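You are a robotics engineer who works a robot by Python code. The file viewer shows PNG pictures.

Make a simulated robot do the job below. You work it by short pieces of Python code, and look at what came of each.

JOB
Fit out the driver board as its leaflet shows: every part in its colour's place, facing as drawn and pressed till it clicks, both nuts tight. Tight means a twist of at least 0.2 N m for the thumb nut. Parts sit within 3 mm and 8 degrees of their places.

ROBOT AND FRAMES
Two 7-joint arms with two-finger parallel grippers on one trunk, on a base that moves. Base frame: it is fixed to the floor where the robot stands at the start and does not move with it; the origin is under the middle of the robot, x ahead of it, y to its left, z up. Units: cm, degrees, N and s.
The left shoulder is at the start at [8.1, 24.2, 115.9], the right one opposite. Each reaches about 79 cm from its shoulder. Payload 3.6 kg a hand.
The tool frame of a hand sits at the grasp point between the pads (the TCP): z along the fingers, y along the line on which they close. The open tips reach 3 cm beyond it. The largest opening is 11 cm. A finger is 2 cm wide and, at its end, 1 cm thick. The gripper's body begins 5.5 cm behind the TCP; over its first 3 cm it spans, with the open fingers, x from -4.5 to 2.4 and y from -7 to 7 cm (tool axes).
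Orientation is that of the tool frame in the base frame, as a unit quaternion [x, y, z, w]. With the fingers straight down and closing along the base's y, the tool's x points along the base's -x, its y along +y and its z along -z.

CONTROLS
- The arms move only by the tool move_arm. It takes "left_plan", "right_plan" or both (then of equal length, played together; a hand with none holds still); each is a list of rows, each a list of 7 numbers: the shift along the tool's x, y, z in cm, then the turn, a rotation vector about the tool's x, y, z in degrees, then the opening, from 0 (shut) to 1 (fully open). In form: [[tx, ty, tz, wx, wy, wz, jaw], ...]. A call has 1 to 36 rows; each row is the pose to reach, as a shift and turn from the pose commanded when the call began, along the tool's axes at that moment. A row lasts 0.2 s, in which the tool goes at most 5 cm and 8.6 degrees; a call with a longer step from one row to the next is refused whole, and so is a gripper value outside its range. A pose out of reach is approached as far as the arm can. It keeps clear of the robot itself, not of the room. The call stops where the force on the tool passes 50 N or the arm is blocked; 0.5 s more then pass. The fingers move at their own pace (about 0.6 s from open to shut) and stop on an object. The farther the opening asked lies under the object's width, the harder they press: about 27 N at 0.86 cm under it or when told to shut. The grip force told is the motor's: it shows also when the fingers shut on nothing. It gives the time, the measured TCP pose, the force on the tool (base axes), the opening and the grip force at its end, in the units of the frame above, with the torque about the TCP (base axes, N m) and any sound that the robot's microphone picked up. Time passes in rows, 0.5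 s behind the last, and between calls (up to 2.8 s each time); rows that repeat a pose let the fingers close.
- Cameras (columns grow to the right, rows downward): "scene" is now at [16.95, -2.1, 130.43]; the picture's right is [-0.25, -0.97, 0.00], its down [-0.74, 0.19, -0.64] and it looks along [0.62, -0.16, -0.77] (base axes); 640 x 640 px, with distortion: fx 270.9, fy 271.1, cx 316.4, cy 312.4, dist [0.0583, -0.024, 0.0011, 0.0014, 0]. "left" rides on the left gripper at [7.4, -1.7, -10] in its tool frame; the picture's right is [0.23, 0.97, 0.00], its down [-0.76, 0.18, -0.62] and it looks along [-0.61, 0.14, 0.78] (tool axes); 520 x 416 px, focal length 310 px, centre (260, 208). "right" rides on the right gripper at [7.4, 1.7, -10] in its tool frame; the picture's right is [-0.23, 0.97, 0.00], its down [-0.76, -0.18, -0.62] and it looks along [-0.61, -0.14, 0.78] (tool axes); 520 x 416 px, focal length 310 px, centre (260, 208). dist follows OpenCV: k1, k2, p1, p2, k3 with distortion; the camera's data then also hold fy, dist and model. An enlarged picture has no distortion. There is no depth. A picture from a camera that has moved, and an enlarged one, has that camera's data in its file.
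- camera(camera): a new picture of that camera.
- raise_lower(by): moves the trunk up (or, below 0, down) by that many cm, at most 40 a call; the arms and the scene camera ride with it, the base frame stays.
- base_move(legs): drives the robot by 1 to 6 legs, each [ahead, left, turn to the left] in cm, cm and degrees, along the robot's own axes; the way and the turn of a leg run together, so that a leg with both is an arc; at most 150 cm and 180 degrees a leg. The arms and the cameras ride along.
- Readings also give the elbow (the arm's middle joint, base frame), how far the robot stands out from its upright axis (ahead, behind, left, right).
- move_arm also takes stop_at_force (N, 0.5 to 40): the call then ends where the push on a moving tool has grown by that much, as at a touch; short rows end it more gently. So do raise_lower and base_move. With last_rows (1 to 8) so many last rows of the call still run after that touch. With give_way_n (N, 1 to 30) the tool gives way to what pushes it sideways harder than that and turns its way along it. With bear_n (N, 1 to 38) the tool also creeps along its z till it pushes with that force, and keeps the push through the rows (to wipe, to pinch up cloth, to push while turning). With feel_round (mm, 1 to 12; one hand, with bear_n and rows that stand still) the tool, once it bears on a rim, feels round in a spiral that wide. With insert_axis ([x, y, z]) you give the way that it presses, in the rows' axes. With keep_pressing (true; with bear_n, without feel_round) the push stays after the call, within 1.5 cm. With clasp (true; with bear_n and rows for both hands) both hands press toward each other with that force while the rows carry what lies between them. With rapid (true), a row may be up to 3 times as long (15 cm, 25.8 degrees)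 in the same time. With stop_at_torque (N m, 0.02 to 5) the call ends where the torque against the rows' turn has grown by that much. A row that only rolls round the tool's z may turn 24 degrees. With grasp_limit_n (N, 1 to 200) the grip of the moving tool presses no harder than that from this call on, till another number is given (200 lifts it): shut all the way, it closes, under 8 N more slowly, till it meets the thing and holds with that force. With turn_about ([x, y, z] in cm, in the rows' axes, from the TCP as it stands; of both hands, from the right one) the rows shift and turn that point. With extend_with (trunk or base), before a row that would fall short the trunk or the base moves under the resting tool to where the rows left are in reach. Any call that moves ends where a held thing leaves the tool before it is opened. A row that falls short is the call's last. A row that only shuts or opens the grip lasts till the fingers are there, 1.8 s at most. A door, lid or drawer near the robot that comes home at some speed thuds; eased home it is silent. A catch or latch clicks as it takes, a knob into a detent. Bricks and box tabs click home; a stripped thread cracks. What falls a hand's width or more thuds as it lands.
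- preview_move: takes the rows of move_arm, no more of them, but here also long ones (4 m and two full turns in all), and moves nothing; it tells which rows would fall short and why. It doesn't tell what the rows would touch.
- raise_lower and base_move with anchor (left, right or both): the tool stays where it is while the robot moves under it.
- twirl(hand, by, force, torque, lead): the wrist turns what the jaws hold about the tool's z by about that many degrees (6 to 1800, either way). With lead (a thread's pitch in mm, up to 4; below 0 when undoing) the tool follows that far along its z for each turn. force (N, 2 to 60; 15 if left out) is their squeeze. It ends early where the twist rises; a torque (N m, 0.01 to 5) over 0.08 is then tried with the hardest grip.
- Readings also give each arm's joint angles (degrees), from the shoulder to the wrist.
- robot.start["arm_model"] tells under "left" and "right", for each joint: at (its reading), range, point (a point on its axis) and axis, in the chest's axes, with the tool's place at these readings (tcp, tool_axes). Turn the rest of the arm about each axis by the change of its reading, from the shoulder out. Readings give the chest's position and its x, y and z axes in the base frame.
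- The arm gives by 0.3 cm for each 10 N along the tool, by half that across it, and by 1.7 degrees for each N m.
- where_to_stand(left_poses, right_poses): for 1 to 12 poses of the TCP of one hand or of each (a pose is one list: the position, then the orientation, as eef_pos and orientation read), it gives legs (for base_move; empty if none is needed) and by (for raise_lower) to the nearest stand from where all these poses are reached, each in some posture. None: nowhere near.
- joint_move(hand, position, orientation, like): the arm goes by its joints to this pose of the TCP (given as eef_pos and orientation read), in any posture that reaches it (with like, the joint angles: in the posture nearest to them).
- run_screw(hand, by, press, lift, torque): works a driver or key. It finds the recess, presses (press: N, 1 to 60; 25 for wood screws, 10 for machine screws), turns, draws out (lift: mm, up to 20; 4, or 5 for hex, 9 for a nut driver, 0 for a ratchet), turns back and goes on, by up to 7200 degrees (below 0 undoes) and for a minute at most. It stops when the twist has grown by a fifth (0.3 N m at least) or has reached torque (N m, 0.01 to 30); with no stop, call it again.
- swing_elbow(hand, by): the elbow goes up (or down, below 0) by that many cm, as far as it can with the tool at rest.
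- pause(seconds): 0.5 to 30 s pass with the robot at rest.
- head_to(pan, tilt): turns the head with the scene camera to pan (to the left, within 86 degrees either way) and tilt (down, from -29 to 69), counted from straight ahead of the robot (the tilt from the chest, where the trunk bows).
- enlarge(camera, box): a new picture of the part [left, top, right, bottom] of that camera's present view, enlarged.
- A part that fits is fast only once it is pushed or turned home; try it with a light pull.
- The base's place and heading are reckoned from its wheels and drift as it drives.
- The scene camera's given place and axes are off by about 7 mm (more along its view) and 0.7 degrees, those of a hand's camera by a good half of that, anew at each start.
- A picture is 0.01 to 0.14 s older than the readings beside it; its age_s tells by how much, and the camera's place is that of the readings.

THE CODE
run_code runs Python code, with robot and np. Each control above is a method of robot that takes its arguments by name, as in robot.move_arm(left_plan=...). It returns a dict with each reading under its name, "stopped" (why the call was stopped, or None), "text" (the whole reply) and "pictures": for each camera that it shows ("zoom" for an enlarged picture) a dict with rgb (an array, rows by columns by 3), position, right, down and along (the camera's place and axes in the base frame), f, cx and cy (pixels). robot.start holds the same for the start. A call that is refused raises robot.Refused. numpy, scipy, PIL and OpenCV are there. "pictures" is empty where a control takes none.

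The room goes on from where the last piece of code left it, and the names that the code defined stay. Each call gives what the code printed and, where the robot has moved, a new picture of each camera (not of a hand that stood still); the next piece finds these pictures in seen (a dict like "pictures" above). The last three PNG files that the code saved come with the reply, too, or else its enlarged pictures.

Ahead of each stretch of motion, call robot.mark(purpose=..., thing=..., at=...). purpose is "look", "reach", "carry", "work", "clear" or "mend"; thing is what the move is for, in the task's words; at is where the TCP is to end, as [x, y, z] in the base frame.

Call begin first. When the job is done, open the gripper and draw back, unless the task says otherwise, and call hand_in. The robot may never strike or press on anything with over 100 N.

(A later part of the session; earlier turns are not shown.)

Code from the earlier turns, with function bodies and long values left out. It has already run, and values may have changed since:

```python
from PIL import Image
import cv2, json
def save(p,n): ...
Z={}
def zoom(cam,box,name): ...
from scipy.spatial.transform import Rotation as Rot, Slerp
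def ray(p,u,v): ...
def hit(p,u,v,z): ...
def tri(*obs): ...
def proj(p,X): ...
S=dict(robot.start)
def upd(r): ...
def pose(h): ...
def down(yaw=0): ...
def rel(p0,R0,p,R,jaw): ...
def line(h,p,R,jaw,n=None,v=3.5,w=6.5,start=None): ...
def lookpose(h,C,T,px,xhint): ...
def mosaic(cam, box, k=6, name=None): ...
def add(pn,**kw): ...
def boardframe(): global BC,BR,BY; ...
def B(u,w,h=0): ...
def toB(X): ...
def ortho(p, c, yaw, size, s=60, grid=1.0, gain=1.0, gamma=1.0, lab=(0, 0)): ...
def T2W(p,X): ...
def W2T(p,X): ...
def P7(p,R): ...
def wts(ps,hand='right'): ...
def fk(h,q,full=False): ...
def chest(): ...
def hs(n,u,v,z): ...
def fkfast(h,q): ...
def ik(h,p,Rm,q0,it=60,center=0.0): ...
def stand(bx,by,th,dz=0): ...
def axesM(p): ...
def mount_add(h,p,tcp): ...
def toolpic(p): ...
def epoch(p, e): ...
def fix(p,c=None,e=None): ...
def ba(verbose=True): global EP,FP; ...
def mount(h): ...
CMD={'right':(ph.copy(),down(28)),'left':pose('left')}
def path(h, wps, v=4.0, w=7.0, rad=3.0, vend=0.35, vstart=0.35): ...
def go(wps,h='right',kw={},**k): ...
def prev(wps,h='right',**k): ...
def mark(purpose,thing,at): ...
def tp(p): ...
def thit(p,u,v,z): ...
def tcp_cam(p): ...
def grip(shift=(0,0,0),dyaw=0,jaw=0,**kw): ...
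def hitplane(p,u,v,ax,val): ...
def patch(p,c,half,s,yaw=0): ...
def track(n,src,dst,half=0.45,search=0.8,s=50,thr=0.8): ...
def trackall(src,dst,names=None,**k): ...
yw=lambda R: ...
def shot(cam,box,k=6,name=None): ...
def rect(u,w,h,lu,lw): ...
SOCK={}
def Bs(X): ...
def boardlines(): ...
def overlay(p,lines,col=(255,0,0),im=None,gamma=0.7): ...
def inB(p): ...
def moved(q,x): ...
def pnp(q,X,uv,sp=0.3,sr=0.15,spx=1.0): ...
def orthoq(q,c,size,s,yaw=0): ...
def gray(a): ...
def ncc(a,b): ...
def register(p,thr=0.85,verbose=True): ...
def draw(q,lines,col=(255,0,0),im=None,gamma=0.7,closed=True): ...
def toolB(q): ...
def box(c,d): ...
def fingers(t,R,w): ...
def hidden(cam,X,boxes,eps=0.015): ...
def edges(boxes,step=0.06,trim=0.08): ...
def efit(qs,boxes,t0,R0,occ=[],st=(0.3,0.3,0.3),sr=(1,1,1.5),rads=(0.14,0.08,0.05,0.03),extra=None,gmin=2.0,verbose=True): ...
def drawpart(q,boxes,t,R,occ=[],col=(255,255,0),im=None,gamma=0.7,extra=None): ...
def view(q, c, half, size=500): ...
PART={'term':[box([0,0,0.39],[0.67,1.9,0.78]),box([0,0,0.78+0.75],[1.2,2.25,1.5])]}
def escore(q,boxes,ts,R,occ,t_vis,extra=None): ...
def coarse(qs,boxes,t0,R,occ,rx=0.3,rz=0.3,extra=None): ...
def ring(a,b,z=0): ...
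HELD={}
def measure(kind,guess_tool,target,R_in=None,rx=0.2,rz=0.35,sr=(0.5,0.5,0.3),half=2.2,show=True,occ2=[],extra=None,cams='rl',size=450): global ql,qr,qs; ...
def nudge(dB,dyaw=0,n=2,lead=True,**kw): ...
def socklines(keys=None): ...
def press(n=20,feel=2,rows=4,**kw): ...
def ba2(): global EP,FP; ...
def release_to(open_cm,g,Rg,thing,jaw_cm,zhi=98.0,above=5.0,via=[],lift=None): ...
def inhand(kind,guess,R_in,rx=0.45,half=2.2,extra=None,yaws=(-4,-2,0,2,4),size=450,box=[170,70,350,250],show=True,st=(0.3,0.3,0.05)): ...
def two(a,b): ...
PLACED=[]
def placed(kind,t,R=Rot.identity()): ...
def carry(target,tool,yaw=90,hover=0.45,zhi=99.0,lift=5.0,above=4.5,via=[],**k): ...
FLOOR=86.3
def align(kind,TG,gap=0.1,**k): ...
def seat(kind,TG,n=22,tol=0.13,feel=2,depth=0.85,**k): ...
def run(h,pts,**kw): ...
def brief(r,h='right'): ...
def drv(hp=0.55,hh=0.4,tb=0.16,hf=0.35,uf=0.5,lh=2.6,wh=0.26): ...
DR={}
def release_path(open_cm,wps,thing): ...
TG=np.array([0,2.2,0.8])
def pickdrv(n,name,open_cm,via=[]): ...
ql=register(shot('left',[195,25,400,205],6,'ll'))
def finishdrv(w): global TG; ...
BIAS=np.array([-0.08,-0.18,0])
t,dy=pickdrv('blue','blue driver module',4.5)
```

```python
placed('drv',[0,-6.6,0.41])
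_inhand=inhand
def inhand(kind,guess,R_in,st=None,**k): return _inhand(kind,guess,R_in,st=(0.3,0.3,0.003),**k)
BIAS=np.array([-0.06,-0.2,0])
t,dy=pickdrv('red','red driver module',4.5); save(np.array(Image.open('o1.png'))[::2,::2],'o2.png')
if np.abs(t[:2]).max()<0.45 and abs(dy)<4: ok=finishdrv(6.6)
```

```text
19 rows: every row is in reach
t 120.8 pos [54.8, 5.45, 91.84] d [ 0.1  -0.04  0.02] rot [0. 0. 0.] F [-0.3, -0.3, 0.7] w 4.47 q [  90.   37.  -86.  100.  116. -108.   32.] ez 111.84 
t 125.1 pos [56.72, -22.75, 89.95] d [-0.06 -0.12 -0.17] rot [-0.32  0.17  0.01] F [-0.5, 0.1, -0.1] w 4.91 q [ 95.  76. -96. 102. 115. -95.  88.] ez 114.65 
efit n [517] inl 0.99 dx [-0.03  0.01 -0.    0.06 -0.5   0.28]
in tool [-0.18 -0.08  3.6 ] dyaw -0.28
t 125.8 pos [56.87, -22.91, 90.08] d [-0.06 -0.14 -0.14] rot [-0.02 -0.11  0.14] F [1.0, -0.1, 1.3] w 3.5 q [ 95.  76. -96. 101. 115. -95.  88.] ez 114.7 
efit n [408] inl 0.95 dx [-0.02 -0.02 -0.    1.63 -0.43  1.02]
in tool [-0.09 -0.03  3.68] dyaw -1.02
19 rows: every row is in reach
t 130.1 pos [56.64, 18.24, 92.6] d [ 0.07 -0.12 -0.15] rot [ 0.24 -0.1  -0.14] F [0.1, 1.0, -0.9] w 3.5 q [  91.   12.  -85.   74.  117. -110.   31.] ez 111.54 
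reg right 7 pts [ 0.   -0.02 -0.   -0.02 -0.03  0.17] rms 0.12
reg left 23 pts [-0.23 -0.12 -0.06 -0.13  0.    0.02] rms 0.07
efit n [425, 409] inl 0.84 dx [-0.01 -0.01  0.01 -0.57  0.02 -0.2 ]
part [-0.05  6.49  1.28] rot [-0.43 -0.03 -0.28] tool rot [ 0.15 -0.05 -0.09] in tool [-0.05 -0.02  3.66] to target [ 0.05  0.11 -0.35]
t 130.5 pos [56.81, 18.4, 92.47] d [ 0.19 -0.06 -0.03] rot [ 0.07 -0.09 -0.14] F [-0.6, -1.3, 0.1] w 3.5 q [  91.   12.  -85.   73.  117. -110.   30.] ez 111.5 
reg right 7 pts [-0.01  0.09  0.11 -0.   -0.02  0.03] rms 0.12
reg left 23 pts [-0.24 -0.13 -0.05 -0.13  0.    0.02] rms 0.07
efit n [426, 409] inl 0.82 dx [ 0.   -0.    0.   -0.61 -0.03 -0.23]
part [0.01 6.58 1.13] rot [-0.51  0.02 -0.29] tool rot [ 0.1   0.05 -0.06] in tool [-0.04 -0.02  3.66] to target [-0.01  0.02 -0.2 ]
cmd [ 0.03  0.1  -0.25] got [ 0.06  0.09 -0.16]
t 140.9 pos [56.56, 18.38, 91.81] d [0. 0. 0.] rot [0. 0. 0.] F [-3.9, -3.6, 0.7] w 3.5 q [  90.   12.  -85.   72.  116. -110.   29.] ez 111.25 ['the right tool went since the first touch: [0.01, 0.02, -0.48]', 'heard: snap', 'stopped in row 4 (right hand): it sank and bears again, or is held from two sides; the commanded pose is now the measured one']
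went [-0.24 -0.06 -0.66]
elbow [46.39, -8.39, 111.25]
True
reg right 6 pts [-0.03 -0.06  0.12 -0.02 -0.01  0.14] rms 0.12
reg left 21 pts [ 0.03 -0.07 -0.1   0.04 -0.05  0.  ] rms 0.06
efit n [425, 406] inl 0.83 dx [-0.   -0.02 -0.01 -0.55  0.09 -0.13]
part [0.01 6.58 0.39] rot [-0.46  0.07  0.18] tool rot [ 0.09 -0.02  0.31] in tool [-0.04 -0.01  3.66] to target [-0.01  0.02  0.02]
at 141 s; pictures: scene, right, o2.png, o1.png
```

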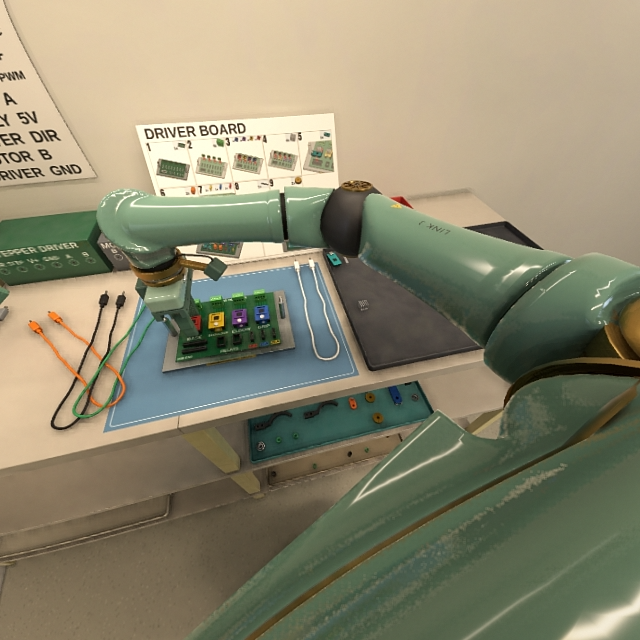

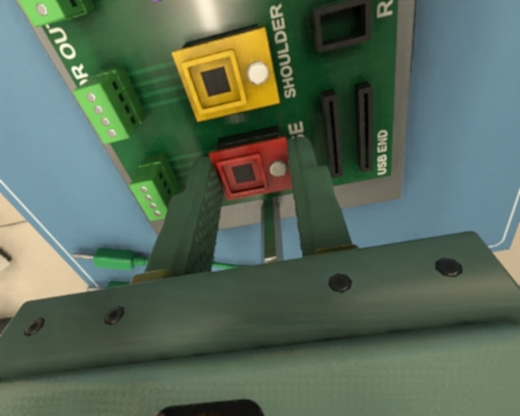

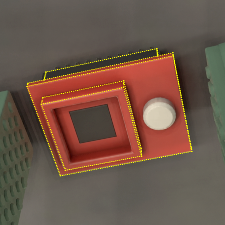

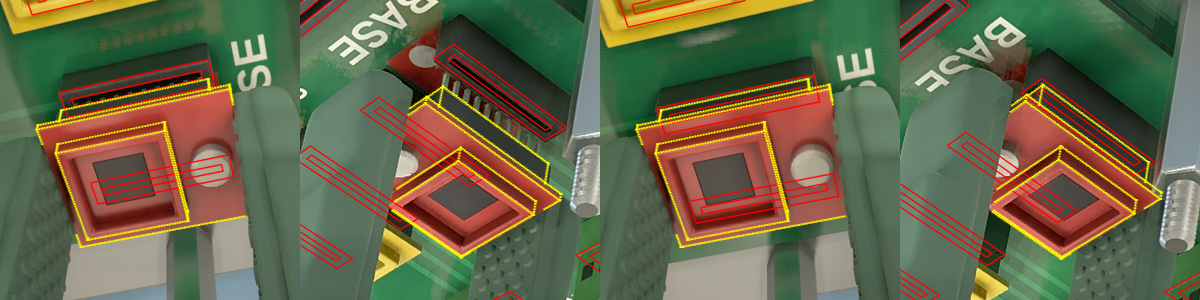

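```python
placed('drv',[0,6.6,0.41])
HSP=[hs('sT3',265,464,87.85),hs('sT3',643,101,87.85),hs('sT3',738,150,87.85),hs('sT3',1306,510,87.85)]
print(HSP)
row1=[ortho(Z['sT3'],c,0,(4,4),70,0.5,gamma=0.8) for c in HSP]
row2=[ortho(Z[n],c,0,(4,4),70,0.5,gamma=0.8) for c,n in zip(HSP,['r4','sT1','sT1','rT0'])]
save(np.vstack([np.hstack(row1),np.hstack(row2)]),'o1.png')
save(cv2.resize(Z['leaf4']['rgb'][220:420,260:540],None,fx=2.5,fy=2.5,interpolation=cv2.INTER_CUBIC),'o2.png')
```

```text
[array([ 50.64, -15.57,  87.85]), array([ 64.01, -41.48,  87.85]), array([ 59.56, -43.13,  87.85]), array([ 35.56, -48.44,  87.85])]
at 141 s; pictures: o1.png, o2.png
```

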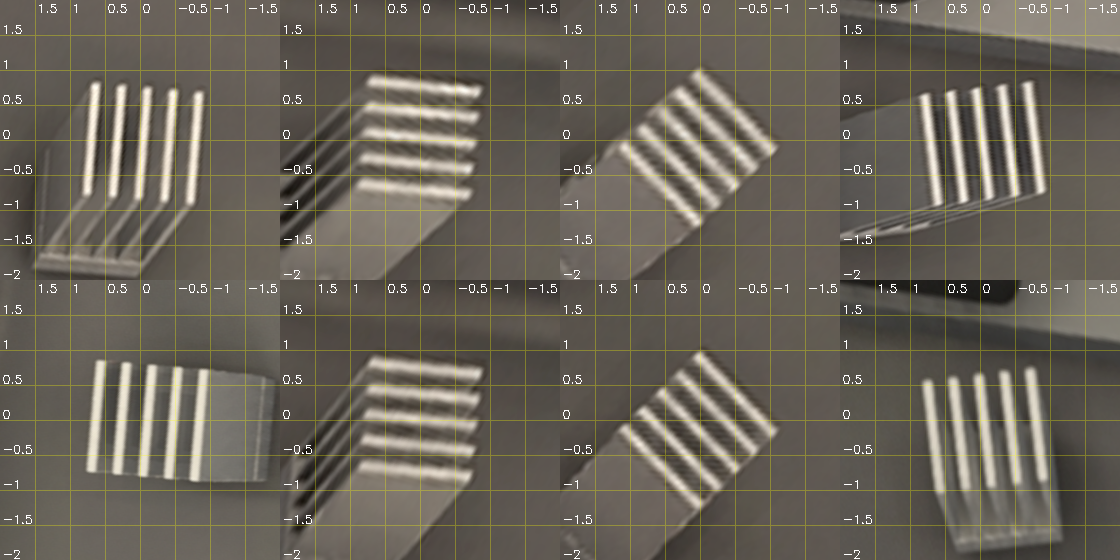

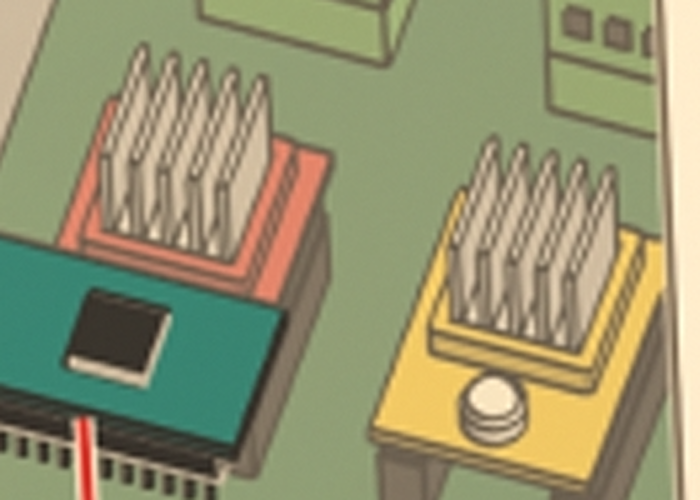

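```python
HH=1.42
PART['hs']=[box([0,0,0.12],[1.6,1.6,0.24])]+[box([0,k*0.37,0.24+(HH-0.24)/2],[1.6,0.12,HH-0.24]) for k in range(-2,3)]
HSD=[]
for c,a,ns in zip(HSP,[-4.5,84,44,6.5],[('sT3','sT1','r4'),('sT3','sT1'),('sT3','sT1'),('sT3','rT0')]):
    t,R=efit([fix(Z[n]) for n in ns],PART['hs'],c-[0,0,HH],Rot.from_euler('z',a,degrees=True),st=(.3,.3,.05),sr=(.05,.05,3),rads=(0.1,0.06,0.04)); HSD.append((t,R.as_euler('zyx',degrees=True)[0])); print(HSD[-1])
print('back wall',hs('sT3',640,66,86.42),hs('sT3',640,40,87.6))
for i,w in enumerate([6.6,2.2,-2.2,-6.6]): SOCK['h%d'%(i+1)]=[(0.5,w,1.66,1.66,2.04,2.04)]
def socklines(keys=None):
    L=[]
    for k,v in SOCK.items():
        if k[0] in 'td': continue
        h=1.9 if k[0]=='h' else 0.82
        for u,w,a,b,c,d in v: L+=[rect(u,w,h,a,b),rect(u,w,h,c,d)]
    return L
def pickhs(i,open_cm,yaw=None):
    t,y=HSD[i]; y=y if yaw is None else yaw; g=np.array([t[0],t[1],89.95]); p,R=CMD['right']
    wps=[(np.array([p[0],p[1],97.5]),R,open_cm/11),(g+[0,0,6.5],down(y),2.8/11),(g,down(y),2.8/11)]
    r=release_path(open_cm,wps,'heat sink')
    if r: return inhand('hs',[0,0,S['right_eef_pos'][2]-FLOOR],down(0).inv(),size=450,half=1.9)
t,dy=pickhs(1,4.5)
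```

```text
efit n [587, 627, 599] inl 0.83 dx [-0.   -0.06 -0.06 -0.   -0.   -0.42]
(array([ 50.64, -15.62,  86.37]), np.float64(-4.916794237003482))
efit n [510, 509] inl 0.56 dx [ 0.21 -0.16 -0.17  0.01 -0.    0.85]
(array([ 64.22, -41.64,  86.26]), np.float64(84.85262565803136))
efit n [513, 492] inl 0.57 dx [ 0.05 -0.17 -0.09 -0.    0.    0.32]
(array([ 59.61, -43.3 ,  86.34]), np.float64(44.32421138480965))
efit n [498, 720] inl 0.59 dx [-0.01 -0.02 -0.01  1.    0.    0.61]
(array([ 35.55, -48.46,  86.42]), np.float64(7.107450376678586))
back wall [ 67.91 -44.69  86.42] [ 68.32 -44.55  87.6 ]
20 rows: every row is in reach
t 142.4 pos [56.54, 18.4, 91.84] d [-0.02  0.02  0.03] rot [0.01 0.16 0.  ] F [-0.3, 0.0, 0.3] w 4.49 q [  90.   12.  -85.   73.  116. -110.   30.] ez 111.2 
t 146.9 pos [64.45, -41.49, 89.49] d [ 0.23  0.15 -0.46] rot [ 0.16 -0.01 -0.2 ] F [-0.7, -0.6, 0.2] w 2.82 q [  76.   68.  -67.   51.  115. -103.  -57.] ez 111.19 
efit n [731] inl 0.92 dx [ 0.01  0.03 -0.   -0.75  0.02 -0.89]
in tool [0.19 0.33 3.19] dyaw -1.11
at 147 s; pictures: scene, right, o1.png
```

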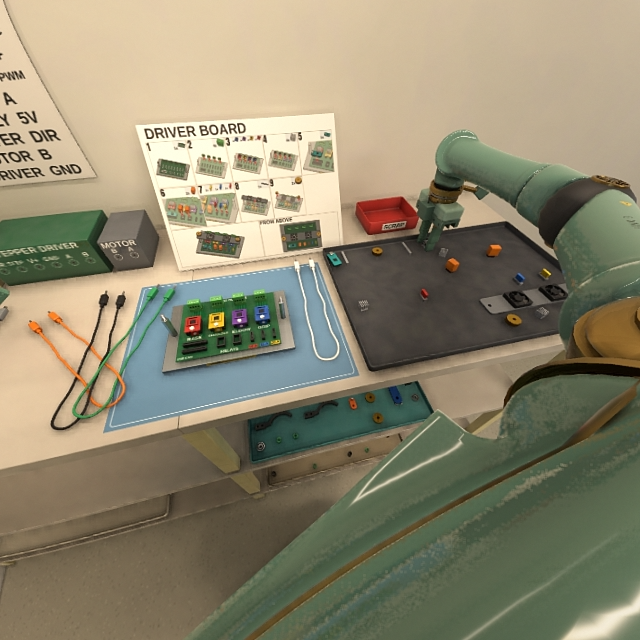

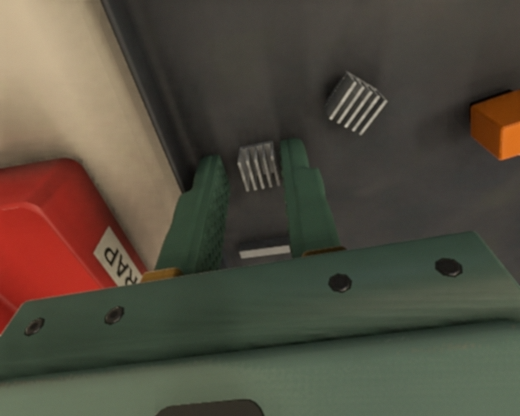

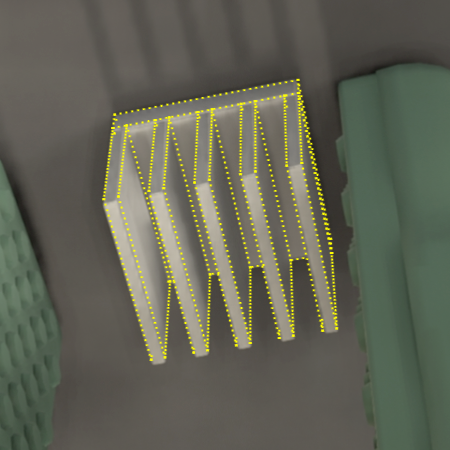

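```python
print(tcp_cam(Z['rh'])[0],S['right_eef_pos'],CMD['right'][0],S['chest position'],chest()[0]+chest()[1]@fkfast('right',np.array(S['right_joint angles']))[0])
r=robot.camera(camera='right'); print(r['pictures']['right']['position'],Z['rh']['position'])
_inhand('hs',[0.19,0.33,3.35],down(0).inv(),rx=0.15,st=(.3,.3,.5),size=300,half=1.9);
```

```text
[ 64.51 -41.29  89.31] [64.45, -41.49, 89.49] [ 64.22 -41.64  89.95] [7.91, 9.77, 116.37] [ 64.44 -41.48  89.5 ]
[ 62.1  -48.51  99.3 ] [ 62.1  -48.51  99.3 ]
efit n [730] inl 0.96 dx [ 0.16  0.04 -0.33 -0.52  1.2  -0.83]
in tool [0.29 0.34 3.02] dyaw -1.17
at 147 s; pictures: o1.png
```

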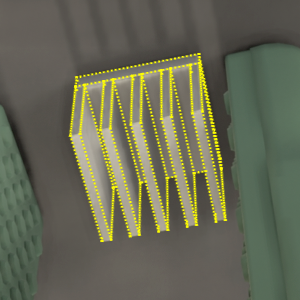

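```python
r=grip((0.25,0.33,-0.55),-1.0)
t,dy=_inhand('hs',[0,0,S['right_eef_pos'][2]-FLOOR-0.05],down(0).inv(),rx=0.2,yaws=(0,),st=(.3,.3,.05),size=300,half=1.9); save(np.array(Image.open('o1.png')),'o2.png')
print(tcp_cam(Z['rh'])[0])
TG=np.array([0.5,-6.6,1.9]); BIAS=np.array([-0.06,-0.1,0])
if t[2]>3.45 and S['right_width']>1.3:
    r=carry(TG+BIAS,t,yaw=0,hover=0.55,lift=4.0,zhi=98.5,above=3)
    if r: measure('hs',t,TG,R_in=down(0).inv(),occ2=PLACED,rx=0.15,rz=0.3,half=2,size=450,cams='rls')
```

```text
t 147.5 pos [64.07, -41.66, 90.04] d [ 0.21  0.2  -0.46] rot [-0.09 -0.08 -0.01] F [-0.8, 1.2, -0.4] w 1.48 q [  76.   69.  -67.   52.  115. -104.  -55.] ez 111.51 
efit n [507] inl 0.93 dx [ 0.12  0.05 -0.26 -0.59  0.04 -0.65]
in tool [ 0.1  -0.    3.43] dyaw 0.65
[ 64.22 -41.63  90.01]
at 148 s; pictures: scene, right, o1.png, o2.png
```

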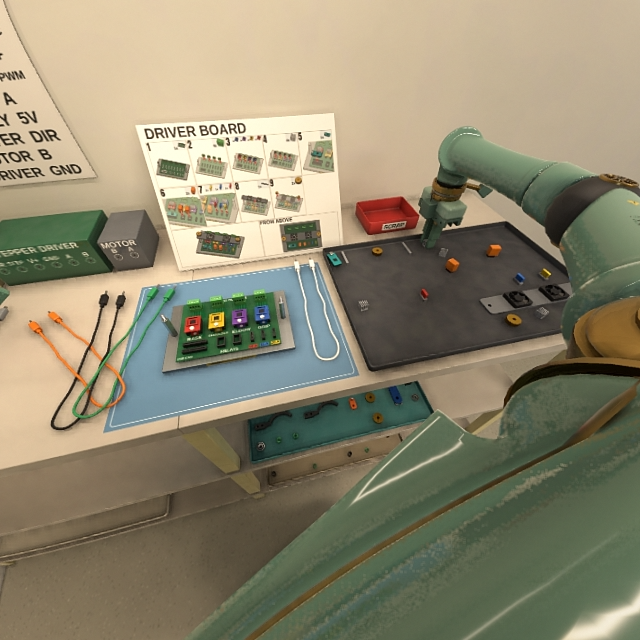

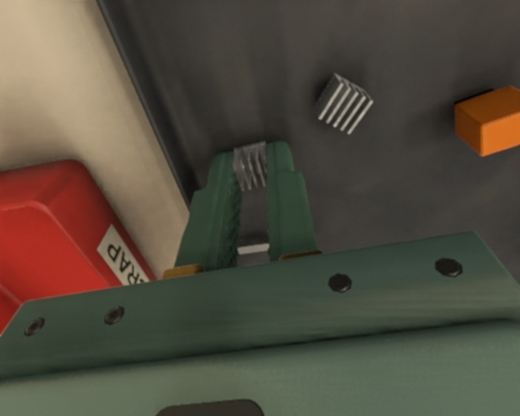

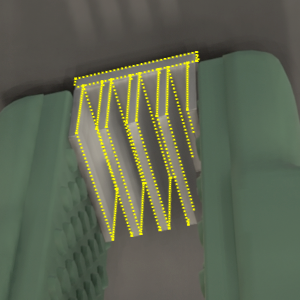

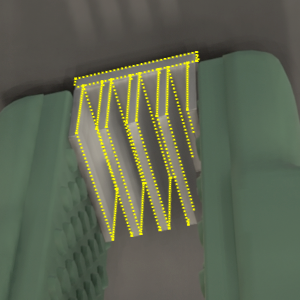

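```python
CMD['right']=(pose('right')[0],CMD['right'][1])
t=np.array([-0.03,0,3.68])
r=carry(TG+BIAS,t,yaw=0,hover=0.5,lift=4.0,zhi=98.5,above=3)
if r: measure('hs',t,TG,R_in=down(0).inv(),occ2=PLACED,rx=0.15,rz=0.3,half=2,size=450,cams='rls')
```

```text
18 rows: every row is in reach
t 151.6 pos [55.0, 5.33, 93.88] d [-0.   -0.1   0.11] rot [ 0.11 -0.01  0.04] F [0.0, -0.6, -0.1] w 1.47 q [  97.   37.  -92.   99.  120. -105.  119.] ez 114.91 
reg right 8 pts [-0.08  0.11 -0.03  0.03  0.04  0.09] rms 0.37
reg left 23 pts [-0.   -0.08 -0.09  0.02 -0.04  0.05] rms 0.06
reg scene 21 pts [-0.08 -0.07 -0.03 -0.02 -0.06  0.05] rms 0.14
efit n [506, 195, 521] inl 0.9 dx [-0.04  0.03  0.05  0.55  1.46  0.74]
part [ 0.38 -6.67  2.83] rot [0.65 1.44 0.77] tool rot [ 0.1  -0.02  0.03] in tool [ 0.06 -0.02  3.49] to target [ 0.12  0.07 -0.93]
at 152 s; pictures: scene, right, o1.png
```

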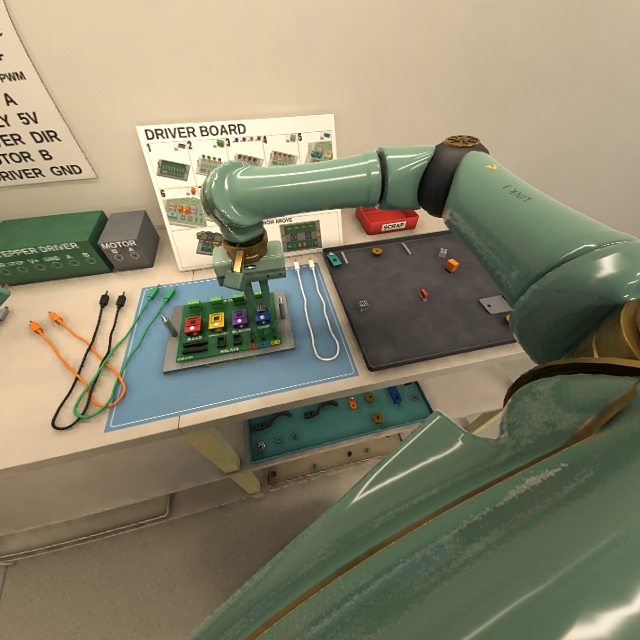

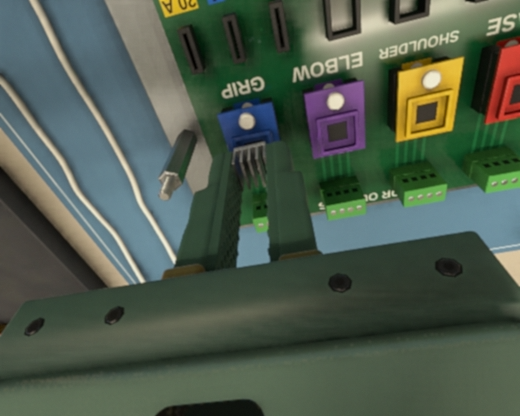

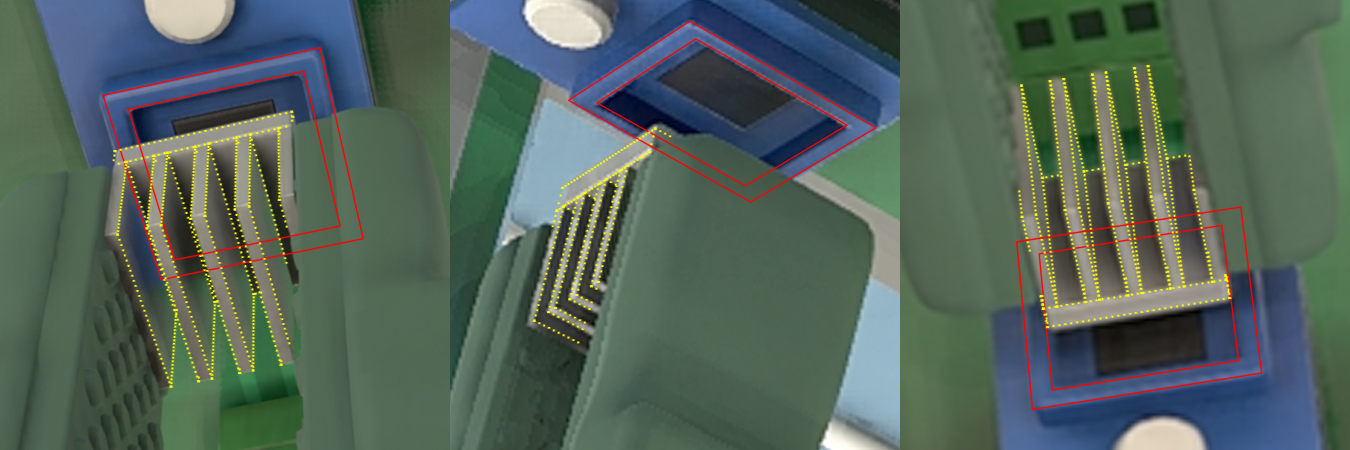

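```python
TG=np.array([0.5,-6.62,1.9]); HELD['R']=HELD['Rt']*down(0).inv()
KW=dict(R_in=down(0).inv(),occ2=PLACED,half=2,size=350,cams='rls',sr=(0.2,0.2,0.2))
ok=seat('hs',TG,n=20,tol=0.1,depth=0.4,show=False,**KW); print(ok)
measure('hs',HELD['tool'],[0.5,-6.62,1.57],rx=0.1,rz=0.15,**KW);
```

```text
t 152.1 pos [55.22, 5.37, 93.3] d [ 0.14 -0.11  0.35] rot [ 0.11 -0.01  0.15] F [0.5, -0.3, 0.2] w 1.47 q [  96.   37.  -92.   99.  119. -104.  119.] ez 114.22 
reg right 9 pts [-0.03  0.08  0.07  0.04 -0.02  0.03] rms 0.33
reg left 23 pts [-0.01 -0.08 -0.08  0.02 -0.05  0.05] rms 0.06
reg scene 21 pts [-0.08 -0.08 -0.03 -0.02 -0.06  0.05] rms 0.14
efit n [503, 200, 533] inl 0.91 dx [-0.02  0.    0.01  0.52  1.56  0.78]
part [ 0.48 -6.59  2.05] rot [0.62 1.57 0.86] tool rot [0.1  0.01 0.08] in tool [ 0.06 -0.02  3.49] to target [ 0.02 -0.03 -0.15]
cmd [ 0.07  0.06 -0.83] got [ 0.1   0.08 -0.78]
t 154.4 pos [55.22, 5.29, 92.82] d [0. 0. 0.] rot [0. 0. 0.] F [-2.9, 0.2, 0.5] w 1.47 q [  95.   36.  -92.   98.  119. -104.  118.] ez 113.99 ['the right tool went since the first touch: [0.03, 0.0, -0.07]', 'heard: snap', 'stopped in row 4 (right hand): it sank and bears again, or is held from two sides; the commanded pose is now the measured one']
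went [ 0.01 -0.08 -0.48]
elbow [45.75, -21.84, 113.99]
True
reg right 8 pts [ 0.02 -0.01  0.12 -0.01 -0.    0.07] rms 0.32
reg left 23 pts [-0.08 -0.04 -0.08 -0.03  0.    0.1 ] rms 0.05
reg scene 21 pts [-0.06 -0.08 -0.04 -0.02 -0.06  0.05] rms 0.14
efit n [414, 171, 424] inl 0.93 dx [-0.03  0.01 -0.08  0.42  1.35  0.52]
part [ 0.52 -6.64  1.63] rot [0.31 1.29 0.77] tool rot [-0.12 -0.06  0.24] in tool [ 0.06 -0.02  3.5 ] to target [-0.02  0.02 -0.06]
at 154 s; pictures: scene, right, o1.png
```

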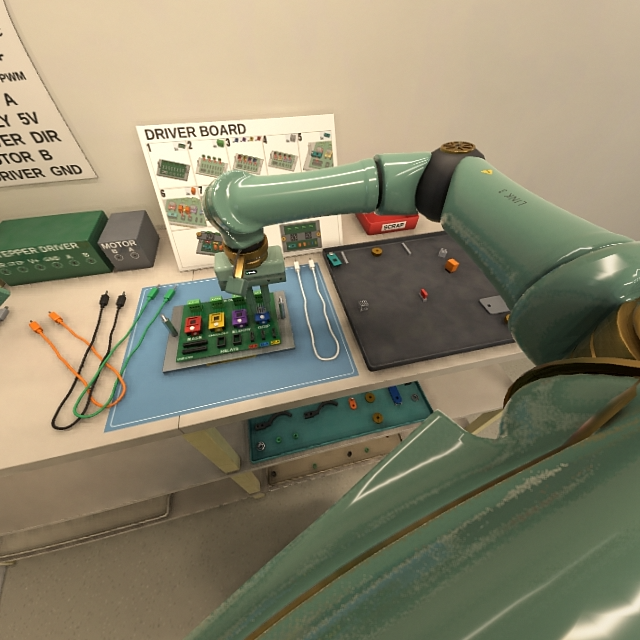

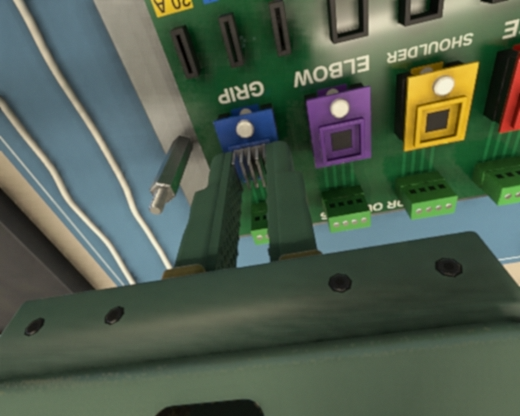

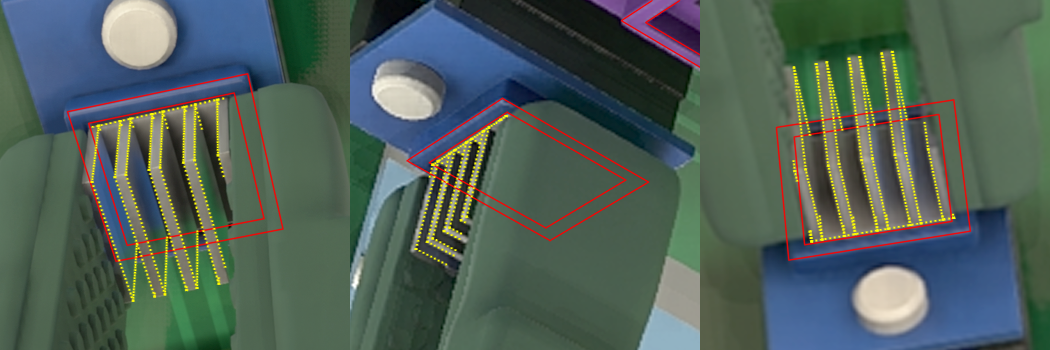

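```python
placed('hs',[0.5,-6.62,1.6])
def dohs(i,w):
    global TG
    t,y=HSD[i]; g=np.array([t[0],t[1],90.1]); p,R=CMD['right']
    wps=[(np.array([p[0],p[1],98]),R,2.6/11),(g+[0,0,7],down(y),2.9/11),(g,down(y),2.9/11)]
    r=release_path(2.6,wps,'heat sink')
    if not r: return
    z=(S['right_eef_pos'][2]-FLOOR)-0.1
    t,dy=_inhand('hs',[0,0,z],down(0).inv(),size=300,half=1.9,st=(.3,.3,.15)); a=np.array(Image.open('o1.png'))
    if np.abs(t[:2]).max()>0.5 or abs(dy)>5: return
    grip((t[0]-0.03,t[1],t[2]+0.05-3.6),dy if abs(dy)>1.5 else 0)
    if not 1.35<S['right_width']<1.7: print('bad grip'); return
    t,dy=_inhand('hs',[0,0,3.55],down(0).inv(),rx=0.2,yaws=(0,),show=False,st=(.3,.3,.15)); t=t+[-0.03,0,0.05]
    TG=np.array([0.5,w,1.9]); r=carry(TG+BIAS,t,yaw=0,hover=0.5,lift=4.0,zhi=98.5,above=3)
    if not r: return
    k=dict(KW,size=300,cams='rls')
    measure('hs',t,TG,rx=0.15,rz=0.3,**k); b=np.array(Image.open('o1.png')); save(np.hstack([a,b]),'o2.png')
    if np.abs(HELD['err'][:2]).max()<0.5:
        HELD['R']=HELD['Rt']*down(0).inv()
        ok=seat('hs',TG,n=20,tol=0.1,depth=0.4,show=False,**k); print(ok)
        measure('hs',HELD['tool'],[0.5,w,1.6],rx=0.1,rz=0.15,**k); return ok
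BIAS=np.array([0,-0.05,0])
ok=dohs(2,-2.22)
```

```text
17 rows: every row is in reach
t 155.1 pos [55.27, 5.4, 92.7] d [ 0.05  0.11 -0.12] rot [0. 0. 0.] F [0.2, -0.4, 1.0] w 2.59 q [  95.   36.  -92.   98.  118. -104.  118.] ez 114.17 
t 159.0 pos [59.55, -43.37, 90.02] d [-0.06 -0.07 -0.08] rot [ 0.13 -0.32  0.09] F [-1.0, -0.1, 0.1] w 2.9 q [ 78.  80. -77.  66. 120. -96. -15.] ez 114.01 
efit n [723] inl 0.99 dx [ 0.02  0.    0.11 -0.76  1.81  0.32]
in tool [0.11 0.06 3.73] dyaw -0.32
t 159.7 pos [59.42, -43.34, 89.91] d [-0.09 -0.03 -0.01] rot [ 0.02 -0.36  0.09] F [-0.4, -0.4, 0.7] w 1.49 q [ 78.  81. -77.  66. 119. -96. -15.] ez 114.01 
efit n [511] inl 0.99 dx [-0.01  0.    0.02 -0.45  0.04  0.21]
in tool [ 0.03 -0.02  3.57] dyaw -0.21
18 rows: every row is in reach
t 163.7 pos [55.87, 9.87, 93.61] d [ 0.07  0.06 -0.1 ] rot [-0.01 -0.11 -0.19] F [0.3, -0.2, 0.1] w 1.49 q [  98.   28.  -93.   91.  120. -104.  120.] ez 114.86 
reg right 10 pts [-0.13  0.13  0.05 -0.1   0.01  0.05] rms 0.31
reg left 23 pts [-0.17  0.09 -0.11  0.01 -0.05  0.09] rms 0.08
reg scene 20 pts [-0.05 -0.07 -0.02 -0.02 -0.03  0.04] rms 0.12
efit n [507, 206, 513] inl 0.91 dx [-0.02  0.02  0.02  0.66  1.22  0.03]
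part [ 0.46 -2.05  2.38] rot [ 0.53  1.17 -0.18] tool rot [-0.13 -0.06 -0.21] in tool [ 0.03 -0.02  3.55] to target [ 0.04 -0.17 -0.48]
t 164.4 pos [55.81, 9.68, 93.36] d [0.01 0.02 0.03] rot [ 0.    0.   -0.19] F [-0.3, -0.1, -0.2] w 1.49 q [  97.   29.  -93.   91.  120. -103.  119.] ez 114.99 
reg right 11 pts [-0.12  0.1  -0.08 -0.03  0.01  0.1 ] rms 0.25
reg left 23 pts [-0.17  0.09 -0.11  0.01 -0.04  0.09] rms 0.08
reg scene 20 pts [-0.05 -0.06 -0.01 -0.02 -0.03  0.04] rms 0.12
efit n [503, 200, 501] inl 0.93 dx [-0.04  0.02 -0.03  0.6   1.46  0.03]
part [ 0.45 -2.26  2.  ] rot [ 0.4   1.39 -0.18] tool rot [-0.2  -0.07 -0.22] in tool [ 0.03 -0.02  3.57] to target [ 0.05  0.04 -0.1 ]
cmd [ 0.03 -0.15 -0.38] got [-0.01 -0.21 -0.38]
t 166.5 pos [55.82, 9.8, 92.88] d [0. 0. 0.] rot [0. 0. 0.] F [-2.3, -0.1, 1.7] w 1.49 q [  97.   28.  -93.   91.  119. -103.  119.] ez 114.22 ['the right tool went since the first touch: [-0.03, -0.01, -0.08]', 'heard: snap', 'stopped in row 4 (right hand): it sank and bears again, or is held from two sides; the commanded pose is now the measured one']
went [-0.01  0.12 -0.48]
elbow [46.94, -17.73, 114.22]
True
reg right 11 pts [ 0.01  0.14  0.14 -0.   -0.    0.06] rms 0.23
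reg left 23 pts [-0.09 -0.03 -0.15 -0.06 -0.03  0.03] rms 0.08
reg scene 20 pts [-0.05 -0.07 -0.02 -0.02 -0.03  0.04] rms 0.12
efit n [427, 172, 436] inl 0.93 dx [-0.02  0.01 -0.1   0.43  1.33  0.05]
part [ 0.5  -2.23  1.64] rot [ 0.21  1.1  -0.07] tool rot [-0.21 -0.22 -0.13] in tool [ 0.03 -0.02  3.58] to target [ 0.    0.01 -0.04]
at 166 s; pictures: scene, right, o2.png, o1.png
```

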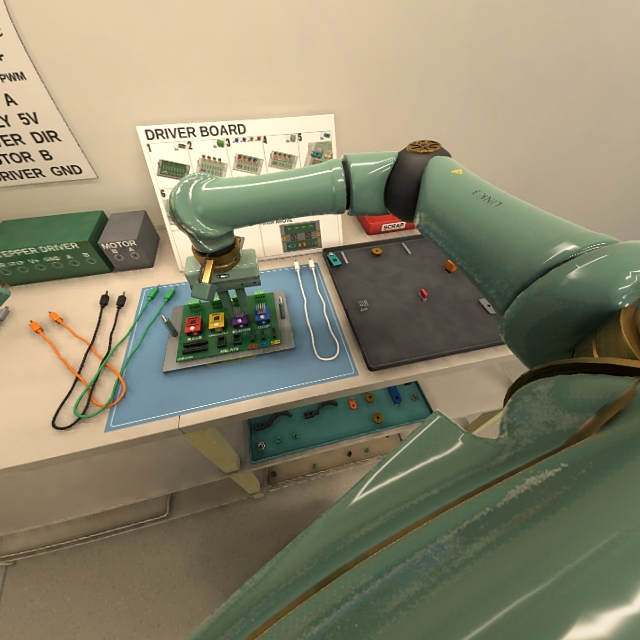

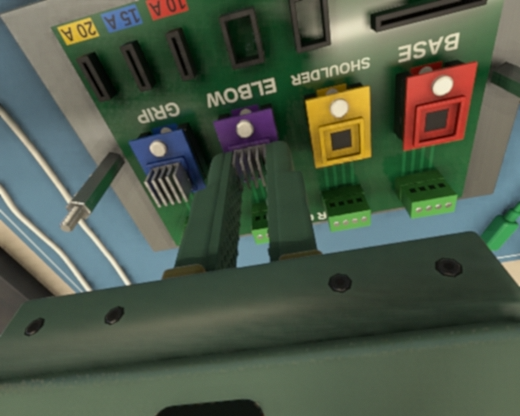

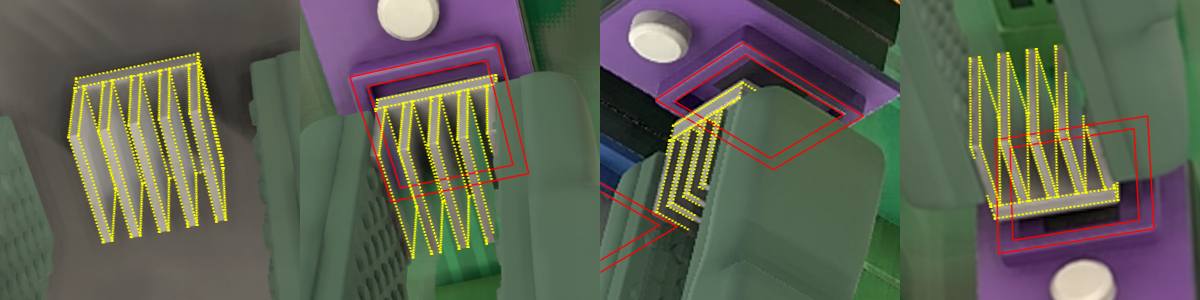

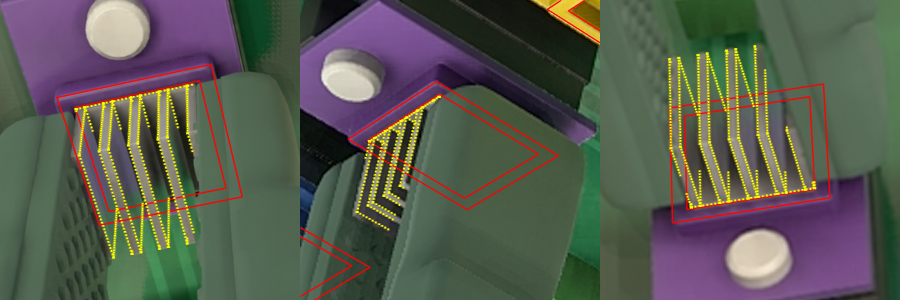

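```python
placed('hs',[0.5,-2.22,1.6]); BIAS=np.array([0,-0.1,0])
ok=dohs(3,2.19)
```

```text
20 rows: every row is in reach
t 167.1 pos [55.97, 9.78, 92.77] d [ 0.15 -0.02 -0.11] rot [-0.11  0.12 -0.  ] F [-0.1, -0.5, -0.5] w 2.6 q [  96.   28.  -93.   91.  119. -103.  119.] ez 114.37 
t 171.5 pos [35.65, -48.63, 89.99] d [ 0.1  -0.17 -0.11] rot [ 0.01 -0.23 -0.34] F [-0.4, 0.4, 0.6] w 2.91 q [ 118.  128. -108.  105.  113. -108.   21.] ez 109.89 
efit n [726] inl 0.99 dx [ 0.07  0.02 -0.03 -0.47  1.32  0.18]
in tool [0.19 0.08 3.56] dyaw -0.18
t 172.2 pos [35.53, -48.66, 89.88] d [ 0.15 -0.26 -0.21] rot [ 0.14 -0.34  0.12] F [-0.1, -1.1, 0.1] w 1.49 q [ 118.  128. -108.  105.  113. -108.   21.] ez 109.64 
efit n [514] inl 0.99 dx [ 0.02  0.   -0.04 -0.15  0.04  0.43]
in tool [ 0.09 -0.02  3.51] dyaw -0.43
21 rows: every row is in reach
t 176.9 pos [56.61, 14.1, 93.51] d [ 0.06 -0.   -0.14] rot [-0.13 -0.22 -0.08] F [0.4, 0.4, 0.0] w 1.49 q [  98.   20.  -94.   82.  120. -102.  118.] ez 115.03 
reg right 10 pts [-0.14  0.24  0.15  0.02  0.03  0.03] rms 0.42
reg left 23 pts [-0.04 -0.05 -0.14 -0.    0.01  0.13] rms 0.05
reg scene 21 pts [-0.07 -0.07 -0.03 -0.02 -0.06  0.05] rms 0.13
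efit n [509, 223, 416] inl 0.95 dx [-0.04  0.02 -0.01  0.53  0.95 -0.1 ]
part [0.62 2.23 2.27] rot [ 0.38  0.79 -0.21] tool rot [-0.15 -0.16 -0.1 ] in tool [ 0.06 -0.02  3.55] to target [-0.12 -0.04 -0.37]
t 177.5 pos [56.68, 14.06, 93.29] d [ 0.21 -0.02 -0.09] rot [-0.12 -0.11  0.04] F [0.6, 0.0, -0.8] w 1.49 q [  97.   20.  -94.   82.  120. -102.  118.] ez 114.78 
reg right 10 pts [-0.17  0.23  0.09 -0.01  0.04  0.12] rms 0.39
reg left 23 pts [-0.04 -0.06 -0.14 -0.    0.01  0.13] rms 0.05
reg scene 21 pts [-0.08 -0.07 -0.03 -0.02 -0.06  0.05] rms 0.14
efit n [500, 216, 387] inl 0.92 dx [-0.    0.    0.03  0.44  0.48 -0.2 ]
part [0.58 2.14 2.09] rot [ 0.36  0.26 -0.27] tool rot [-0.08 -0.22 -0.07] in tool [ 0.05 -0.02  3.54] to target [-0.08  0.05 -0.19]
cmd [-0.07 -0.04 -0.27] got [-0.04 -0.09 -0.18]
t 179.7 pos [56.57, 14.1, 92.85] d [0. 0. 0.] rot [0. 0. 0.] F [-1.4, 0.1, 1.9] w 1.49 q [  97.   20.  -94.   82.  120. -102.  117.] ez 114.75 ['the right tool went since the first touch: [-0.02, 0.01, -0.09]', 'heard: snap', 'stopped in row 4 (right hand): it sank and bears again, or is held from two sides; the commanded pose is now the measured one']
went [-0.11  0.02 -0.44]
elbow [46.95, -13.01, 114.75]
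True
reg right 9 pts [-0.08  0.09  0.04  0.    0.07  0.  ] rms 0.52
reg left 23 pts [-0.02 -0.04 -0.17 -0.01  0.02  0.13] rms 0.05
reg scene 21 pts [-0.06 -0.06 -0.04 -0.02 -0.06  0.05] rms 0.13
efit n [480, 183, 358] inl 0.95 dx [-0.   -0.    0.02  0.24  0.06 -0.17]
part [0.51 2.18 1.67] rot [ 0.39 -0.09 -0.25] tool rot [ 0.15 -0.15 -0.09] in tool [ 0.04 -0.02  3.55] to target [-0.01  0.01 -0.07]
at 180 s; pictures: scene, right, o2.png, o1.png
```

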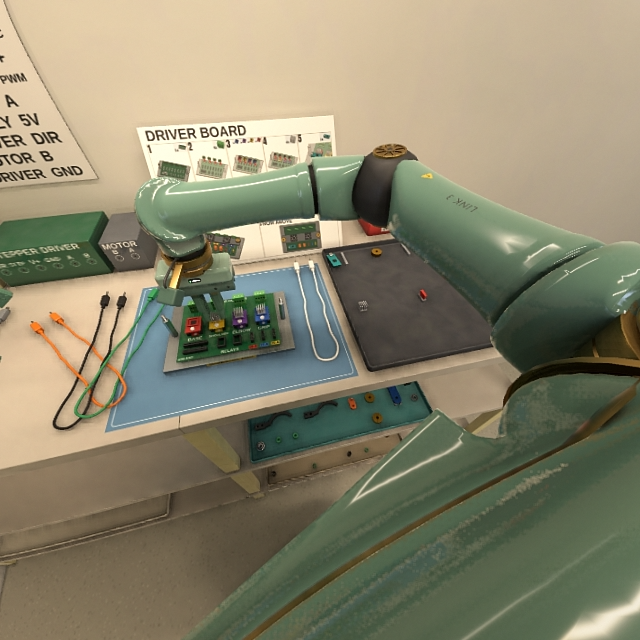

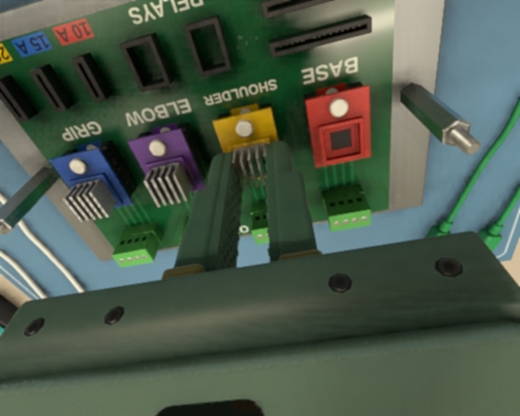

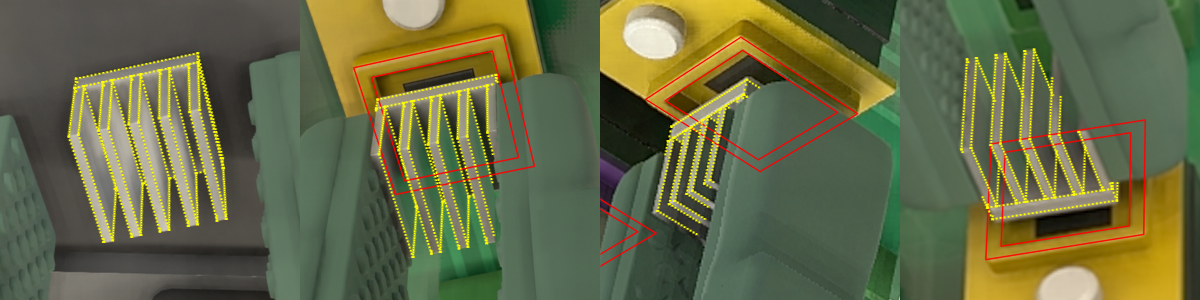

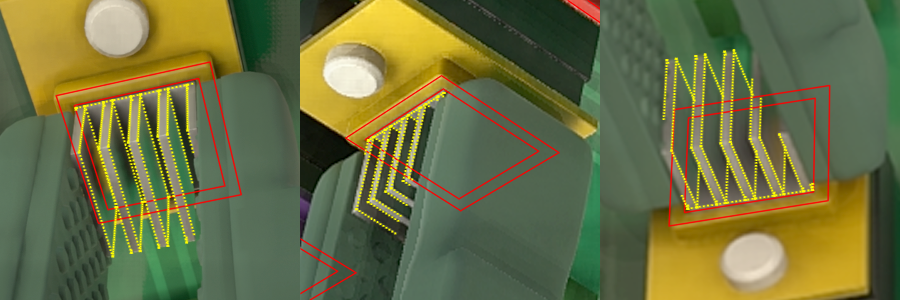

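```python
placed('hs',[0.5,2.19,1.6])
save(ortho(Z['sT3'],[59,-15.5,87.4],BY,(22,9),40,1.0,gamma=0.7),'o3.png')
rim=hs('sT3',160,535,87.6); print(rim, BR.inv().apply(rim-HSD[0][0]))
```

```text
[ 49.19 -10.76  87.6 ] [-2.2   4.57  1.23]
at 180 s; pictures: o3.png
```

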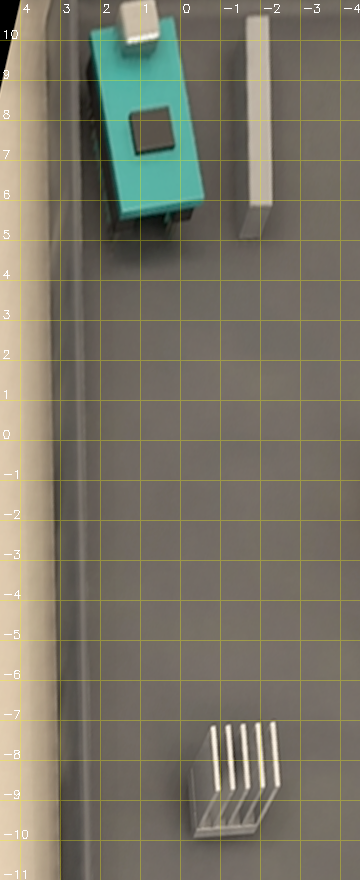

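```python
BIAS=np.array([-0.03,-0.08,0])
ok=dohs(0,6.59)
```

```text
12 rows: every row is in reach
t 180.4 pos [56.77, 14.08, 92.73] d [ 0.2  -0.02 -0.12] rot [0.01 0.11 0.  ] F [0.1, 0.4, 1.7] w 2.59 q [  97.   20.  -94.   82.  120. -102.  117.] ez 114.47 
t 183.2 pos [50.86, -15.71, 89.96] d [ 0.22 -0.09 -0.14] rot [ 0.12  0.11 -0.13] F [0.7, 0.3, -1.1] w 2.83 q [ 92.  74. -95. 118. 111. -95.  93.] ez 114.83 
efit n [699] inl 0.95 dx [-0.08 -0.02  0.14 -0.23  0.03 -0.06]
in tool [ 0.28 -0.02  3.7 ] dyaw 0.06
t 183.9 pos [50.59, -15.78, 89.94] d [ 0.2  -0.16 -0.01] rot [ 0.11 -0.   -0.13] F [0.0, -0.1, 0.7] w 1.49 q [ 91.  75. -95. 119. 110. -95.  93.] ez 114.39 
efit n [510] inl 0.99 dx [-0.01  0.01  0.01 -0.04  0.04 -0.15]
in tool [ 0.06 -0.01  3.56] dyaw 0.15
13 rows: every row is in reach
t 187.0 pos [57.21, 18.49, 93.48] d [ 0.02  0.02 -0.22] rot [0.   0.   0.04] F [0.4, 0.3, -0.3] w 1.49 q [  98.   12.  -95.   71.  122. -102.  115.] ez 114.92 
reg right 5 pts [-0.13  0.22  0.1  -0.01  0.01  0.04] rms 0.15
reg left 23 pts [-0.04 -0.06 -0.14 -0.    0.01  0.13] rms 0.05
reg scene 21 pts [-0.07 -0.08 -0.03 -0.02 -0.06  0.05] rms 0.13
efit n [511, 231, 321] inl 0.93 dx [-0.02  0.02  0.02  0.2   0.04  0.13]
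part [0.5  6.69 2.24] rot [ 0.18 -0.1   0.13] tool rot [-0.02 -0.14 -0.01] in tool [ 0.   -0.02  3.63] to target [ 0.   -0.1  -0.34]
t 187.4 pos [57.38, 18.36, 93.42] d [ 0.2  -0.03 -0.04] rot [0.   0.   0.04] F [-0.2, -0.1, 0.2] w 1.49 q [  98.   12.  -95.   71.  121. -102.  115.] ez 115.02 
reg right 4 pts [-0.18  0.11  0.1  -0.01  0.01  0.04] rms 0.11
reg left 23 pts [-0.04 -0.06 -0.13 -0.    0.01  0.13] rms 0.05
reg scene 21 pts [-0.08 -0.07 -0.02 -0.02 -0.06  0.05] rms 0.13
efit n [510, 230, 371] inl 0.95 dx [-0.01  0.    0.02  0.31  1.07  0.31]
part [0.63 6.58 2.07] rot [0.26 1.01 0.33] tool rot [-0.05 -0.06  0.02] in tool [ 0.02 -0.03  3.65] to target [-0.13  0.01 -0.17]
cmd [ 0.   -0.09 -0.24] got [ 0.13 -0.11 -0.16]
t 188.2 pos [57.22, 18.29, 93.44] d [ 0.12 -0.12  0.05] rot [ 0.    0.   -0.21] F [-0.2, 0.4, 0.6] w 1.49 q [  98.   12.  -95.   72.  121. -102.  116.] ez 115.02 
reg right 4 pts [-0.13  0.19  0.12 -0.01  0.01  0.05] rms 0.11
reg left 23 pts [-0.04 -0.05 -0.14 -0.    0.01  0.13] rms 0.05
reg scene 21 pts [-0.08 -0.08 -0.03 -0.02 -0.06  0.05] rms 0.13
efit n [509, 232, 370] inl 0.96 dx [-0.    0.    0.01  0.23  0.92  0.26]
part [0.47 6.58 2.01] rot [ 0.11  0.78 -0.25] tool rot [-0.12 -0.15 -0.51] in tool [ 0.02 -0.02  3.64] to target [ 0.03  0.01 -0.11]
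cmd [-0.07  0.01 -0.07] got [-0.16 -0.   -0.07]
t 190.0 pos [57.22, 18.41, 93.0] d [0. 0. 0.] rot [0. 0. 0.] F [-1.2, -0.8, 1.1] w 1.49 q [  97.   12.  -95.   71.  121. -101.  116.] ez 115.0 ['the right tool went since the first touch: [-0.03, 0.0, -0.08]', 'heard: snap', 'stopped in row 4 (right hand): it sank and bears again, or is held from two sides; the commanded pose is now the measured one']
went [-0.02  0.12 -0.44]
elbow [46.66, -8.31, 115.0]
True
reg right 6 pts [-0.08  0.11  0.07 -0.01  0.05  0.03] rms 0.25
reg left 23 pts [-0.03 -0.06 -0.15 -0.01  0.02  0.13] rms 0.05
reg scene 21 pts [-0.07 -0.08 -0.03 -0.02 -0.06  0.05] rms 0.13
efit n [444, 204, 339] inl 0.95 dx [ 0.   -0.    0.    0.09  0.31  0.25]
part [0.52 6.59 1.65] rot [ 0.13  0.21 -0.25] tool rot [ 0.04 -0.1  -0.5 ] in tool [ 0.01 -0.03  3.65] to target [-0.02 -0.   -0.05]
at 190 s; pictures: scene, right, o2.png, o1.png
```

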